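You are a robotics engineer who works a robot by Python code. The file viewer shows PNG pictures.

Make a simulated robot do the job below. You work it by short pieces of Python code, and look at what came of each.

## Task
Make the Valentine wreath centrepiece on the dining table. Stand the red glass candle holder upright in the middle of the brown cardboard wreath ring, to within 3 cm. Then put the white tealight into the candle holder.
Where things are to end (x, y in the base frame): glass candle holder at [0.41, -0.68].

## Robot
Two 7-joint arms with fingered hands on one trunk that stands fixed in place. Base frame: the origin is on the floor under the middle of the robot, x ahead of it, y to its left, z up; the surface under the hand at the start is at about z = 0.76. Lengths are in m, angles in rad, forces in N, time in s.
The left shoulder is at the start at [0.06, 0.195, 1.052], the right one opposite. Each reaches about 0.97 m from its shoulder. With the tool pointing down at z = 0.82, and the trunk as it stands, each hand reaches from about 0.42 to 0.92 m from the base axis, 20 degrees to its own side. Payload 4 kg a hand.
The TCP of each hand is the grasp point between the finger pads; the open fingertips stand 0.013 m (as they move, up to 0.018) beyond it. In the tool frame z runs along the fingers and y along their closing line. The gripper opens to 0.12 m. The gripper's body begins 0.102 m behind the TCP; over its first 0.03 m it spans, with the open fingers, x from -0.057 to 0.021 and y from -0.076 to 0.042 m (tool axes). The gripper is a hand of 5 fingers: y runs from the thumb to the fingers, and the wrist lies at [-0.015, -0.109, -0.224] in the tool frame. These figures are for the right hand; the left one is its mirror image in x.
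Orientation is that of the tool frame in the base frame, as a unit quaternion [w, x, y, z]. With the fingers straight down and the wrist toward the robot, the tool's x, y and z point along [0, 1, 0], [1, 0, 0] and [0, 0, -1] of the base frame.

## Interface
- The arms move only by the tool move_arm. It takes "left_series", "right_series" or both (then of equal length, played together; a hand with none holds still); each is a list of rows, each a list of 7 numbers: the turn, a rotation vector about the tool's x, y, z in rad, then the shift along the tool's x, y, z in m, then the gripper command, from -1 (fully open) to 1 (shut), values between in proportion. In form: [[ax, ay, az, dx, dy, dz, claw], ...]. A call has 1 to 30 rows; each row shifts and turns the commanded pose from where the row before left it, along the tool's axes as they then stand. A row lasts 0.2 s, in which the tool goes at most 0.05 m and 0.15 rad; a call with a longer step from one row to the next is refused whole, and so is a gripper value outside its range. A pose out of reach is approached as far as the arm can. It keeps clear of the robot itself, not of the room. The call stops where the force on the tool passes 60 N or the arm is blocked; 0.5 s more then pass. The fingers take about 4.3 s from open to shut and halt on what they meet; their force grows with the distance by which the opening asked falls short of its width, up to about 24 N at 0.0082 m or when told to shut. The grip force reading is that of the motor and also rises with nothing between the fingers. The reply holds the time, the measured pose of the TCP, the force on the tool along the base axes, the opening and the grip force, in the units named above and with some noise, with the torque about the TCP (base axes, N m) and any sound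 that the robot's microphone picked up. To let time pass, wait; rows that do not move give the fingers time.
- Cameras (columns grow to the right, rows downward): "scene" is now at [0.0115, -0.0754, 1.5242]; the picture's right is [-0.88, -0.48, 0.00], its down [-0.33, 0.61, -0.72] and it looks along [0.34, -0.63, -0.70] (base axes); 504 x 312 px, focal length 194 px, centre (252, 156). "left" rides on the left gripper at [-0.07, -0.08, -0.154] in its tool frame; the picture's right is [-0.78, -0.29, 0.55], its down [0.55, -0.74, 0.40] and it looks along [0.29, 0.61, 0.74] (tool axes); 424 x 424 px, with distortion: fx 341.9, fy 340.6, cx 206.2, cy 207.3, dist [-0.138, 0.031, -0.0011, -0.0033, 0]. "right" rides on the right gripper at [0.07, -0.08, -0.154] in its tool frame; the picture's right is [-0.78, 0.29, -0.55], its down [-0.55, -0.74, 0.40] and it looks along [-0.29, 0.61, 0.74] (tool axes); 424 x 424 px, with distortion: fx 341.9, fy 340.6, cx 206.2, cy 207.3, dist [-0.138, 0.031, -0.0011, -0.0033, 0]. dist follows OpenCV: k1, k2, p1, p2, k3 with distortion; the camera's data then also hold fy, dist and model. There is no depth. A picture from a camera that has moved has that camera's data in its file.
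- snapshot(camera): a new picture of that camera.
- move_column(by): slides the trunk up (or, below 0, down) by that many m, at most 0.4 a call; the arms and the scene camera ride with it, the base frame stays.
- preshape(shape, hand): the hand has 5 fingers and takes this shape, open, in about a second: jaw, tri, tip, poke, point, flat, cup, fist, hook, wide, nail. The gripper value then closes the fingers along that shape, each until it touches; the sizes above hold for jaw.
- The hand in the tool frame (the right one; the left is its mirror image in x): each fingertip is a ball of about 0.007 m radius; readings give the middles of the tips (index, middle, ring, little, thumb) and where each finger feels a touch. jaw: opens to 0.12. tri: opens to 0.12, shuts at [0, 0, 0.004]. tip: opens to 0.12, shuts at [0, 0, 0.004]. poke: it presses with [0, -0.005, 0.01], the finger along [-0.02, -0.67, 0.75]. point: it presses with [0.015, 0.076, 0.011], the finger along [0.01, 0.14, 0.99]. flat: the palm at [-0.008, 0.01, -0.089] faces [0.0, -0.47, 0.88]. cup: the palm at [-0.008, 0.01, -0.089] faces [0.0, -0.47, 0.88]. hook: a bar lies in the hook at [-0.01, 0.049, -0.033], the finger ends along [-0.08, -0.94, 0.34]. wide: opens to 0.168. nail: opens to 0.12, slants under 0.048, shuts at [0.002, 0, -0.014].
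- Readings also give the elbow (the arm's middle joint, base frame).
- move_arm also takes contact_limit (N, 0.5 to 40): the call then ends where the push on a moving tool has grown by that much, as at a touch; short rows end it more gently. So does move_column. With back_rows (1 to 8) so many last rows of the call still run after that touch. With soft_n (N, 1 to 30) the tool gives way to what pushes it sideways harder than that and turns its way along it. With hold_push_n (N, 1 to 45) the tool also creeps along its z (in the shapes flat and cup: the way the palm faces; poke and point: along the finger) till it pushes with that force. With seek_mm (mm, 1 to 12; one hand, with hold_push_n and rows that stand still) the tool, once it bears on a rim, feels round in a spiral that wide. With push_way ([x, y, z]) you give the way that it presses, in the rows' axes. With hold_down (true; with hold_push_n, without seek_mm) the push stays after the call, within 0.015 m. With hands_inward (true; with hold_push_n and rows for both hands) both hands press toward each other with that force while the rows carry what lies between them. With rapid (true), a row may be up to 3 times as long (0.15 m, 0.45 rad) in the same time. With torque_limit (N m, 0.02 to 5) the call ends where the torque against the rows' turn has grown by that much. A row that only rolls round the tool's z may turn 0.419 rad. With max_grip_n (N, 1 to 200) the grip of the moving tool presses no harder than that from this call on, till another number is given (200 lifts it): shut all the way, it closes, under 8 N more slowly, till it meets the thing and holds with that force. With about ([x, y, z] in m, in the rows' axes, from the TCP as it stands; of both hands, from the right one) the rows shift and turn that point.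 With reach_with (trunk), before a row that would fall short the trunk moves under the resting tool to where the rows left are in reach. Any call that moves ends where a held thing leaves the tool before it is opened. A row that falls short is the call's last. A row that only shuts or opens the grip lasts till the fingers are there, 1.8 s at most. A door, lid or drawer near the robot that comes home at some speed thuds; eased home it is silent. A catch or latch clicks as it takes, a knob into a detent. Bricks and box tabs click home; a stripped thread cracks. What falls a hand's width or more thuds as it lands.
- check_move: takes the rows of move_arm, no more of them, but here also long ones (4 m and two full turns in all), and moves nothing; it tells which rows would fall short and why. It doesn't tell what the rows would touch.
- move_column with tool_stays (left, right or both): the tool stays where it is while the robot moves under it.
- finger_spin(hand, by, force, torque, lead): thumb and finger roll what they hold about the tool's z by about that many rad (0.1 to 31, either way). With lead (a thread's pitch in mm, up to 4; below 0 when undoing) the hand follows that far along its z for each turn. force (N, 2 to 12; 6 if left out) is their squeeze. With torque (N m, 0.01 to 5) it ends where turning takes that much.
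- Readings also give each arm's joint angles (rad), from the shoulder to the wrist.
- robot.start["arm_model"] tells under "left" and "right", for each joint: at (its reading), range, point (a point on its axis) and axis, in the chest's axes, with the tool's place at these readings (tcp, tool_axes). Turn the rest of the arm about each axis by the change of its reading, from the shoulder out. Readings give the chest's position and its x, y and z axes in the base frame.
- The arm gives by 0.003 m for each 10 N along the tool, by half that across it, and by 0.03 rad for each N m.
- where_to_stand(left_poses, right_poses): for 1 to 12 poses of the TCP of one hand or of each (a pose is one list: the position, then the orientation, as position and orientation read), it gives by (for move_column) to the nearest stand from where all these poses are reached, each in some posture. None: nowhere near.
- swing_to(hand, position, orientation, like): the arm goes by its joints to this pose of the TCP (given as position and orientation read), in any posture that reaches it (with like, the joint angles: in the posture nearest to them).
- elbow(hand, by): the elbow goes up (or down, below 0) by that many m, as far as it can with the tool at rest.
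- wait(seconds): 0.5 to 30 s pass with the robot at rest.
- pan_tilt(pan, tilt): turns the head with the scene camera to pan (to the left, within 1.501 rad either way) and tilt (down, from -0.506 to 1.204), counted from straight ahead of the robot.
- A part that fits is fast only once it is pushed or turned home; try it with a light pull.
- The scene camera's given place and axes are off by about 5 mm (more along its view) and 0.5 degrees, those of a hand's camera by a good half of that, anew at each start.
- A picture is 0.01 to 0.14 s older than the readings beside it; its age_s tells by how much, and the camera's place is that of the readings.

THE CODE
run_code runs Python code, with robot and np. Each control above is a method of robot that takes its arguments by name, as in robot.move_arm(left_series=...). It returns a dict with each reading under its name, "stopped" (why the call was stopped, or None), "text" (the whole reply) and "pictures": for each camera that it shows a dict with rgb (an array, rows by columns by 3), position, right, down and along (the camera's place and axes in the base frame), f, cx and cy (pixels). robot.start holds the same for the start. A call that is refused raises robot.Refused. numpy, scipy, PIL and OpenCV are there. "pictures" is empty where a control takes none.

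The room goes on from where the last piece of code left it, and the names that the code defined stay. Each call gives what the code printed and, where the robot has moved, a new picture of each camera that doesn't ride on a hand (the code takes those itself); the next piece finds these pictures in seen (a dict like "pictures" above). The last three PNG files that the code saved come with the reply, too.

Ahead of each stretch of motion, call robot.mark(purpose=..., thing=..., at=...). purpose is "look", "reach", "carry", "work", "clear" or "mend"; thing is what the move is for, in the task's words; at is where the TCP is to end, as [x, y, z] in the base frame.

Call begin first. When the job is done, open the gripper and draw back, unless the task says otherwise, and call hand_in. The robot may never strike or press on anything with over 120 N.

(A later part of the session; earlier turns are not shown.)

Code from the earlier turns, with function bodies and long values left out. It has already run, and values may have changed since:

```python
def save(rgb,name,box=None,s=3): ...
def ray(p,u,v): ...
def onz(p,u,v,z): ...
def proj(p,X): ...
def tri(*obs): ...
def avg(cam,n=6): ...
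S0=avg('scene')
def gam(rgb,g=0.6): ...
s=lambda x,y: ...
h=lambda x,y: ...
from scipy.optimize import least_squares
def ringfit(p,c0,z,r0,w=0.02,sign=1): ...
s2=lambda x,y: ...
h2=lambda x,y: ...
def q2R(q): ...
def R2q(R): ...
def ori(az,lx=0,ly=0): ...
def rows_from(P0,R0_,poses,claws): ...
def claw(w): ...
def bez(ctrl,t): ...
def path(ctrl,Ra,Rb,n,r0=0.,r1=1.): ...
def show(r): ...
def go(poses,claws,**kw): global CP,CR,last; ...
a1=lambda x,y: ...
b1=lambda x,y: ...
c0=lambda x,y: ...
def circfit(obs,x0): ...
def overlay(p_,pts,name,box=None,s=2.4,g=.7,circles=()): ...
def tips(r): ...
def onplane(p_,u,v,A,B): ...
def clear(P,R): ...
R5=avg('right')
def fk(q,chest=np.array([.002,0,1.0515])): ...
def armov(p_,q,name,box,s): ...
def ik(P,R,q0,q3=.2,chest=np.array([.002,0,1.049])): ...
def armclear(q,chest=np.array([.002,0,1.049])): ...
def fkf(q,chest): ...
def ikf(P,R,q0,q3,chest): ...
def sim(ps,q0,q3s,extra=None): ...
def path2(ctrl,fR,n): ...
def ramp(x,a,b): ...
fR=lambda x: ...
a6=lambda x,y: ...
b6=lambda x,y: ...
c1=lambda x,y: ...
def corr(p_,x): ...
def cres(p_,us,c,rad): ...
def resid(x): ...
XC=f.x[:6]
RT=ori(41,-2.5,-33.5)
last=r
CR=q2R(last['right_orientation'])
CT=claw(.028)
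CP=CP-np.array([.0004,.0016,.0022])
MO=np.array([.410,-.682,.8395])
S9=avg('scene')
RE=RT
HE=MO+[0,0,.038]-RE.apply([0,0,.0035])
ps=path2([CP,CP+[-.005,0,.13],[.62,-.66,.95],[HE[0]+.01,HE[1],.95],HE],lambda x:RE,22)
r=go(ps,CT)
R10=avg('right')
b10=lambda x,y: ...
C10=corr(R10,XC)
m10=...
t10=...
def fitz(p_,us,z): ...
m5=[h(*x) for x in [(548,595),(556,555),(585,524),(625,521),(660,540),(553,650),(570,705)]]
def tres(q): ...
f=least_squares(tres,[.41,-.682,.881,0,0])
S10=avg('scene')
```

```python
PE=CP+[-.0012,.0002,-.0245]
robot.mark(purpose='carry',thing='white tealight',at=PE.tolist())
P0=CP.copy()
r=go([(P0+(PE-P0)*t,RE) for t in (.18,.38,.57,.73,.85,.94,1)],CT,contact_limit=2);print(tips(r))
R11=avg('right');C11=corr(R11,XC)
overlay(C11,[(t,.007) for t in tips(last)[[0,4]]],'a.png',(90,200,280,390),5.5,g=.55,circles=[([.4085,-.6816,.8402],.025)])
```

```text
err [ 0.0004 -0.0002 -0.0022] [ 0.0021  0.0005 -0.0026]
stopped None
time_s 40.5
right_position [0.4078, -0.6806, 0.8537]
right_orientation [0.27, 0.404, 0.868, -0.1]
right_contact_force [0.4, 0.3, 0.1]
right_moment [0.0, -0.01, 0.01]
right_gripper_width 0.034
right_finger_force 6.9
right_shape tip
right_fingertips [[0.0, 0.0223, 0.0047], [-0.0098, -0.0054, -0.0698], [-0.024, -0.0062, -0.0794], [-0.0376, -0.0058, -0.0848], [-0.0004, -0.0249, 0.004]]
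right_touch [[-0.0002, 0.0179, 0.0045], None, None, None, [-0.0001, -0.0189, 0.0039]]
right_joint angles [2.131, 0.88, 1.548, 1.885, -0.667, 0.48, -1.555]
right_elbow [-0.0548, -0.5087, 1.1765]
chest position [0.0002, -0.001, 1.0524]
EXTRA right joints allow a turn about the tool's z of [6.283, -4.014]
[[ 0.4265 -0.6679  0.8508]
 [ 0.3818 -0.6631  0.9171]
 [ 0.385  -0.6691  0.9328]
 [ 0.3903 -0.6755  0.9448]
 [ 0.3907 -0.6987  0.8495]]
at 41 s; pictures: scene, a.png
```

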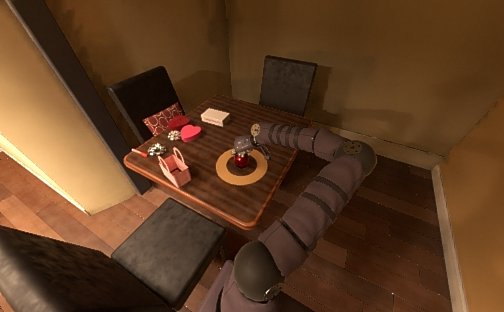

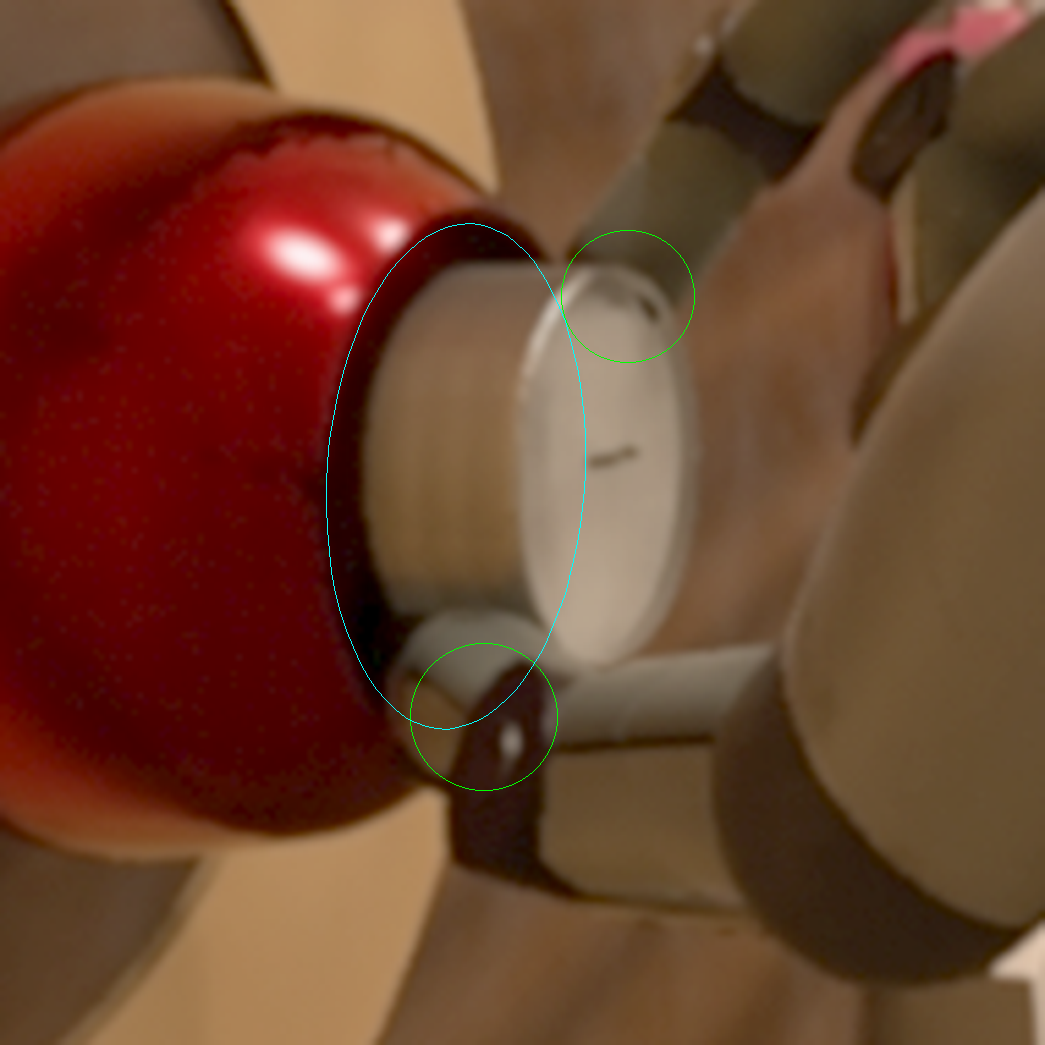

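```python
robot.mark(purpose='clear',thing='white tealight',at=CP.tolist())
r=go([(CP,CR)],claw(.05));print([l for l in r['text'].split('\n') if not l.startswith(('left','right'))])
R12=avg('right');C12=corr(R12,XC)
overlay(C12,[],'a.png',(40,180,280,420),4,g=.55,circles=[([.4085,-.6816,.8402],.025)])
RF=ori(30,0,0);camoff=RF.apply([.07,-.08,-.154]);va=np.radians(30-25)
PF=np.r_[np.array([.4085,-.6816])-.06*np.array([np.cos(va),np.sin(va)])-camoff[:2],1.0]
ps=path([CP,CP+[0,0,.08],PF],CR,RF,10,.15,1);print(PF)
a=np.array(rows_from(CP,CR,ps,[-1]*10));print(np.linalg.norm(a[:,:3],axis=1).max(),robot.check_move(right_series=a.tolist())['text'])
```

```text
err [ 0.0002 -0.0003 -0.0022] [ 0.0021  0.0005 -0.0026]
stopped None
time_s 41.8
right_position [0.4076, -0.6807, 0.8537]
right_orientation [0.27, 0.404, 0.868, -0.1]
right_contact_force [0.1, -0.6, 0.4]
right_mean force [0.1, -0.05, -0.08]
right_moment [0.0, 0.01, -0.02]
right_gripper_width 0.0536
right_finger_force 0.1
right_shape tip
right_fingertips [[0.0005, 0.0321, 0.0039], [-0.0091, -0.0083, -0.0558], [-0.0242, -0.0114, -0.0659], [-0.0365, -0.0113, -0.0738], [0.0001, -0.0332, 0.0031]]
right_joint angles [2.131, 0.88, 1.548, 1.885, -0.668, 0.478, -1.555]
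right_elbow [-0.0548, -0.5087, 1.1765]
chest position [0.0002, -0.001, 1.0524]
EXTRA left_mean force [-0.12, 0.05, -0.26]
EXTRA right joints allow a turn about the tool's z of [6.283, -4.014]
['time_s: 41.8', 'trunk travel left (down, up): [-0.474, 0.116]', 'chest position: [0.0002, -0.001, 1.0524]', 'chest axes: [[1.0, 0.0, -0.0004], [0.0, 1.0, 0.0009], [0.0004, -0.0009, 1.0]]', 'head pan, tilt: [-1.075, 0.77]']
[ 0.453  -0.7075  1.    ]
0.09792800698155132 every row is in reach
right fingertips at the last pose, as now bent (base frame): [[0.48, -0.691, 0.995], [0.45, -0.719, 1.054], [0.455, -0.733, 1.064], [0.461, -0.745, 1.072], [0.424, -0.723, 0.995]]
at 42 s; pictures: scene, a.png
```

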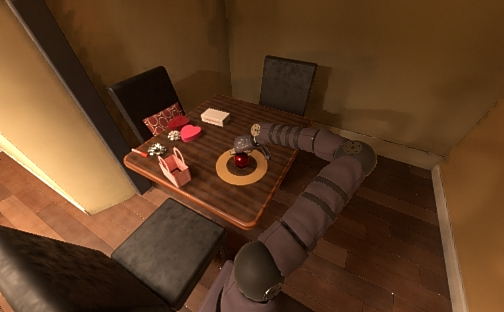

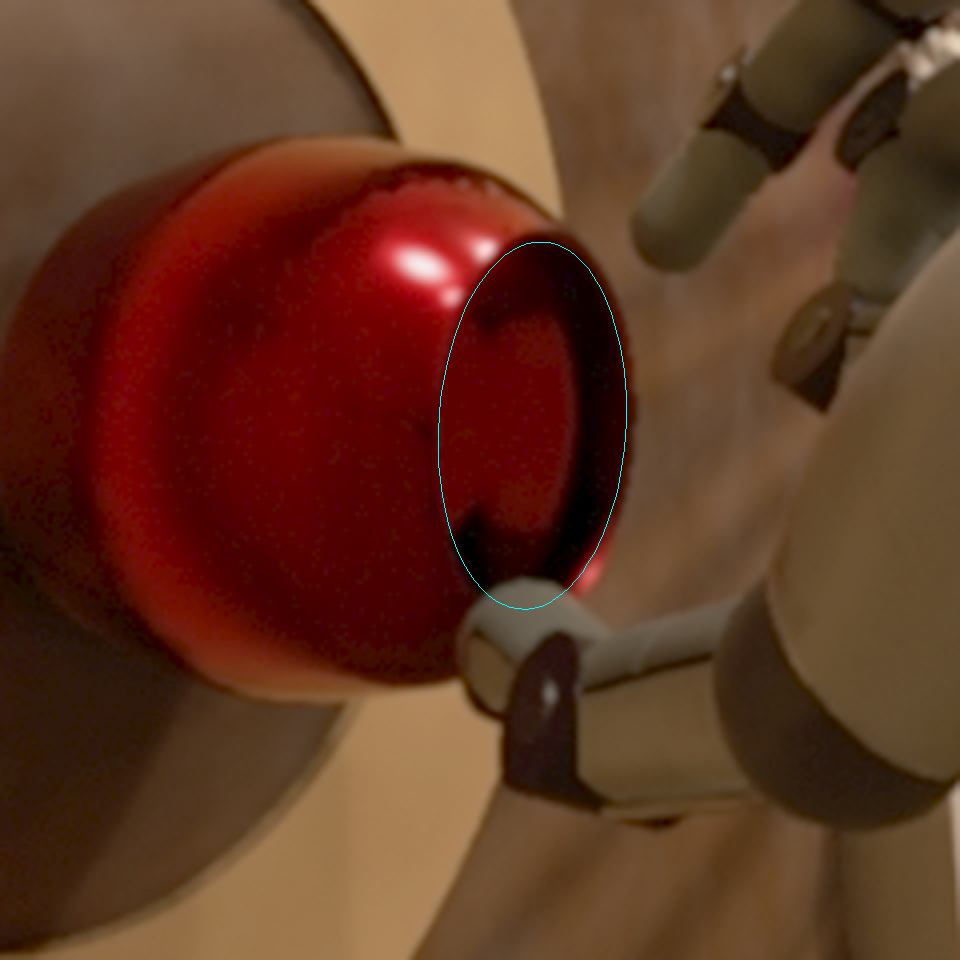

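```python
robot.mark(purpose='clear',thing='white tealight',at=PF.tolist())
r=go(ps,[claw(.05)]+[-1]*9)
R13=avg('right');C13=corr(R13,XC)
overlay(C13,[],'a.png',None,2.4,g=.65,circles=[([.4085,-.6816,.8402],.025),([.41,-.682,.765],.085)])
u,v=proj(C13,[.4085,-.6816,.82])[0].astype(int)
save(gam(R13['rgb'],.5),'b.png',(max(0,u-55),v-55,max(0,u-55)+110,v+55),9)
S13=avg('scene');save(np.hstack([gam(S0['rgb'],.8)[90:220,115:285],gam(S13['rgb'],.8)[90:220,115:285]]),'c.png',None,4.5)
```

```text
err [ 0.002  -0.0003 -0.0026] [ 0.0045 -0.0003 -0.    ]
stopped None
time_s 44.5
right_position [0.455, -0.7078, 0.9974]
right_orientation [-0.001, 0.5, 0.866, 0.002]
right_contact_force [1.4, -0.4, -0.4]
right_moment [-0.02, -0.02, -0.01]
right_gripper_width 0.12
right_finger_force 0.0
right_shape tip
right_fingertips [[0.0004, 0.0677, 0.0049], [-0.0097, -0.0066, -0.0555], [-0.0242, -0.0114, -0.0659], [-0.0366, -0.0107, -0.0735], [0.0003, -0.0663, 0.0017]]
right_joint angles [1.525, 0.796, 1.438, 0.993, -0.586, 1.388, -1.075]
right_elbow [0.1087, -0.5147, 1.1932]
chest position [0.0007, -0.0012, 1.052]
EXTRA right joints allow a turn about the tool's z of [3.491, -0.349]
at 45 s; pictures: scene, a.png, b.png, c.png
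```

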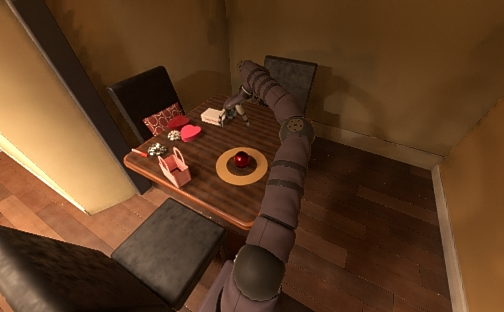

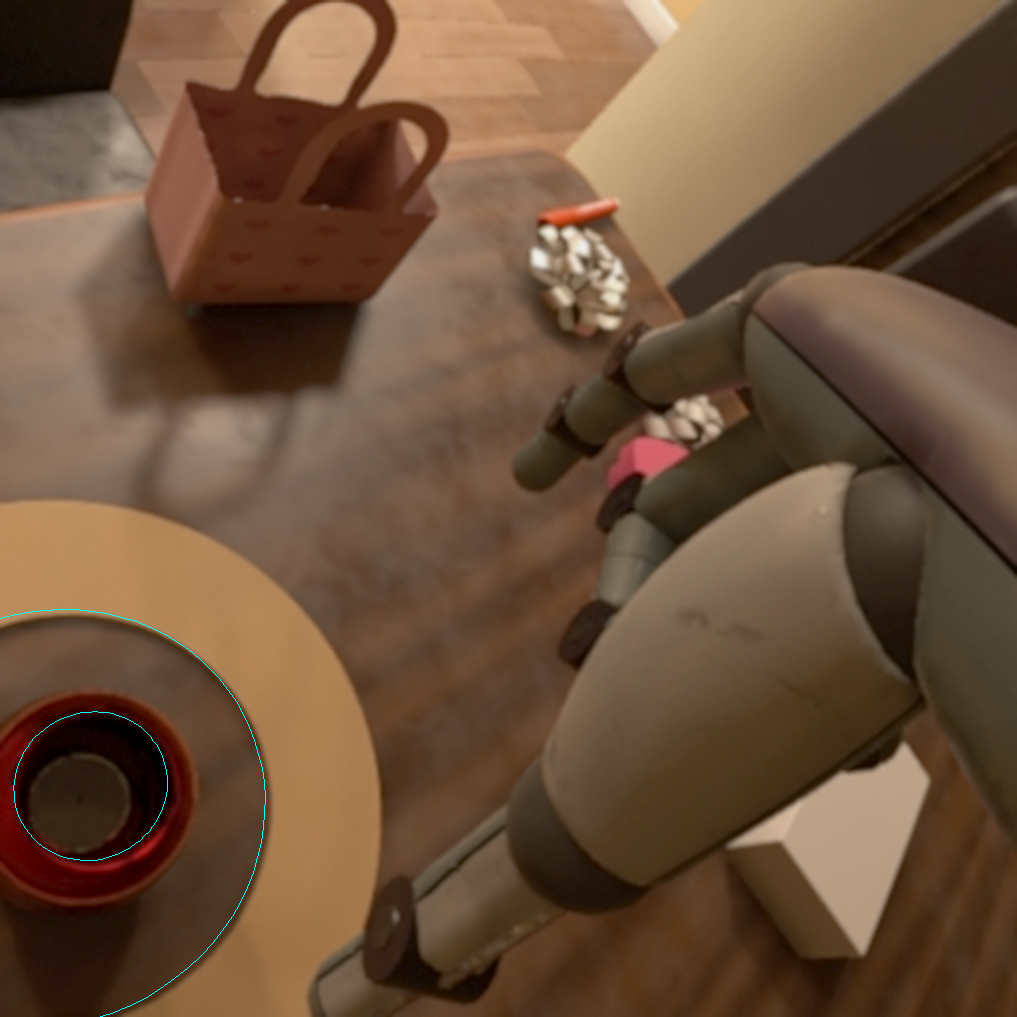

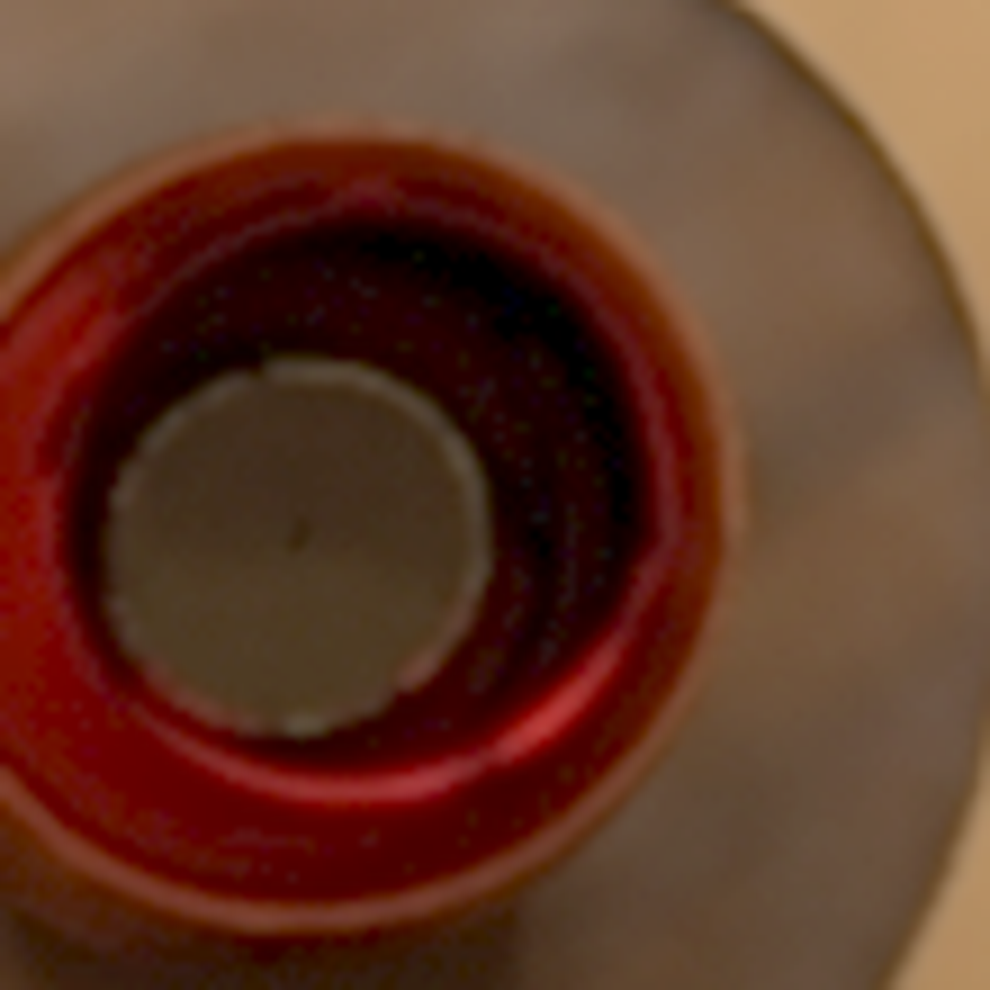

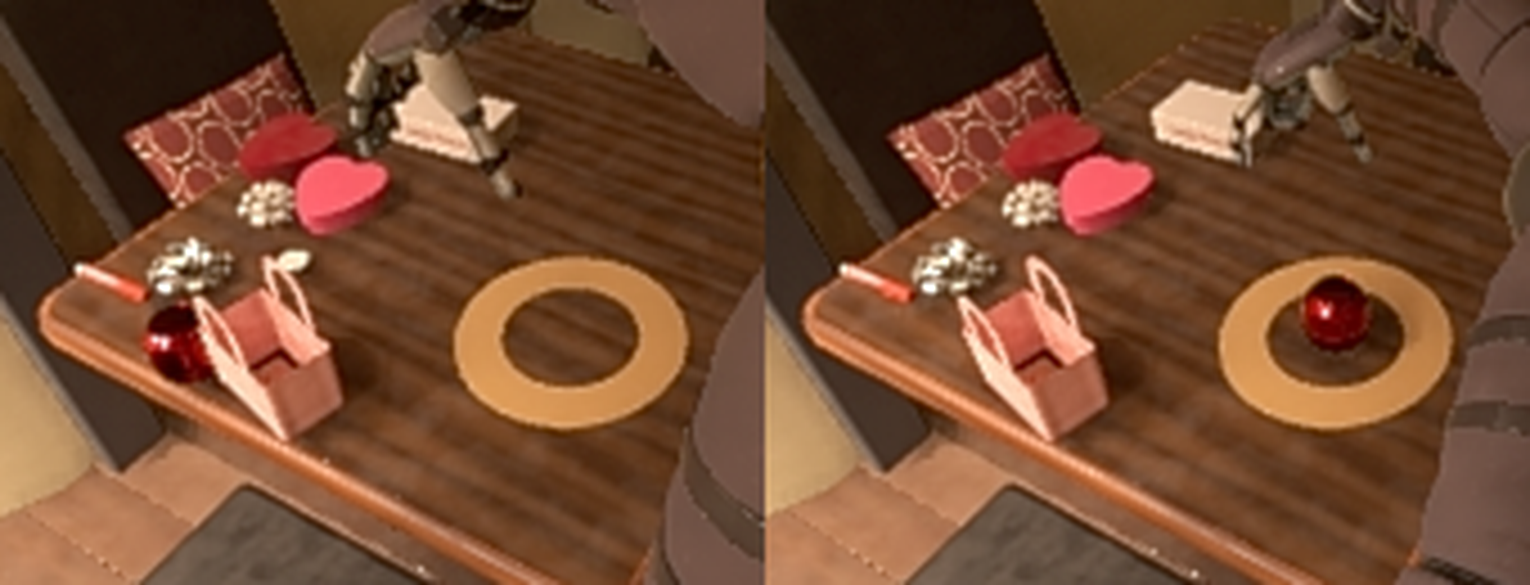

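Request:
hand_in()

```text
Handed in.
```

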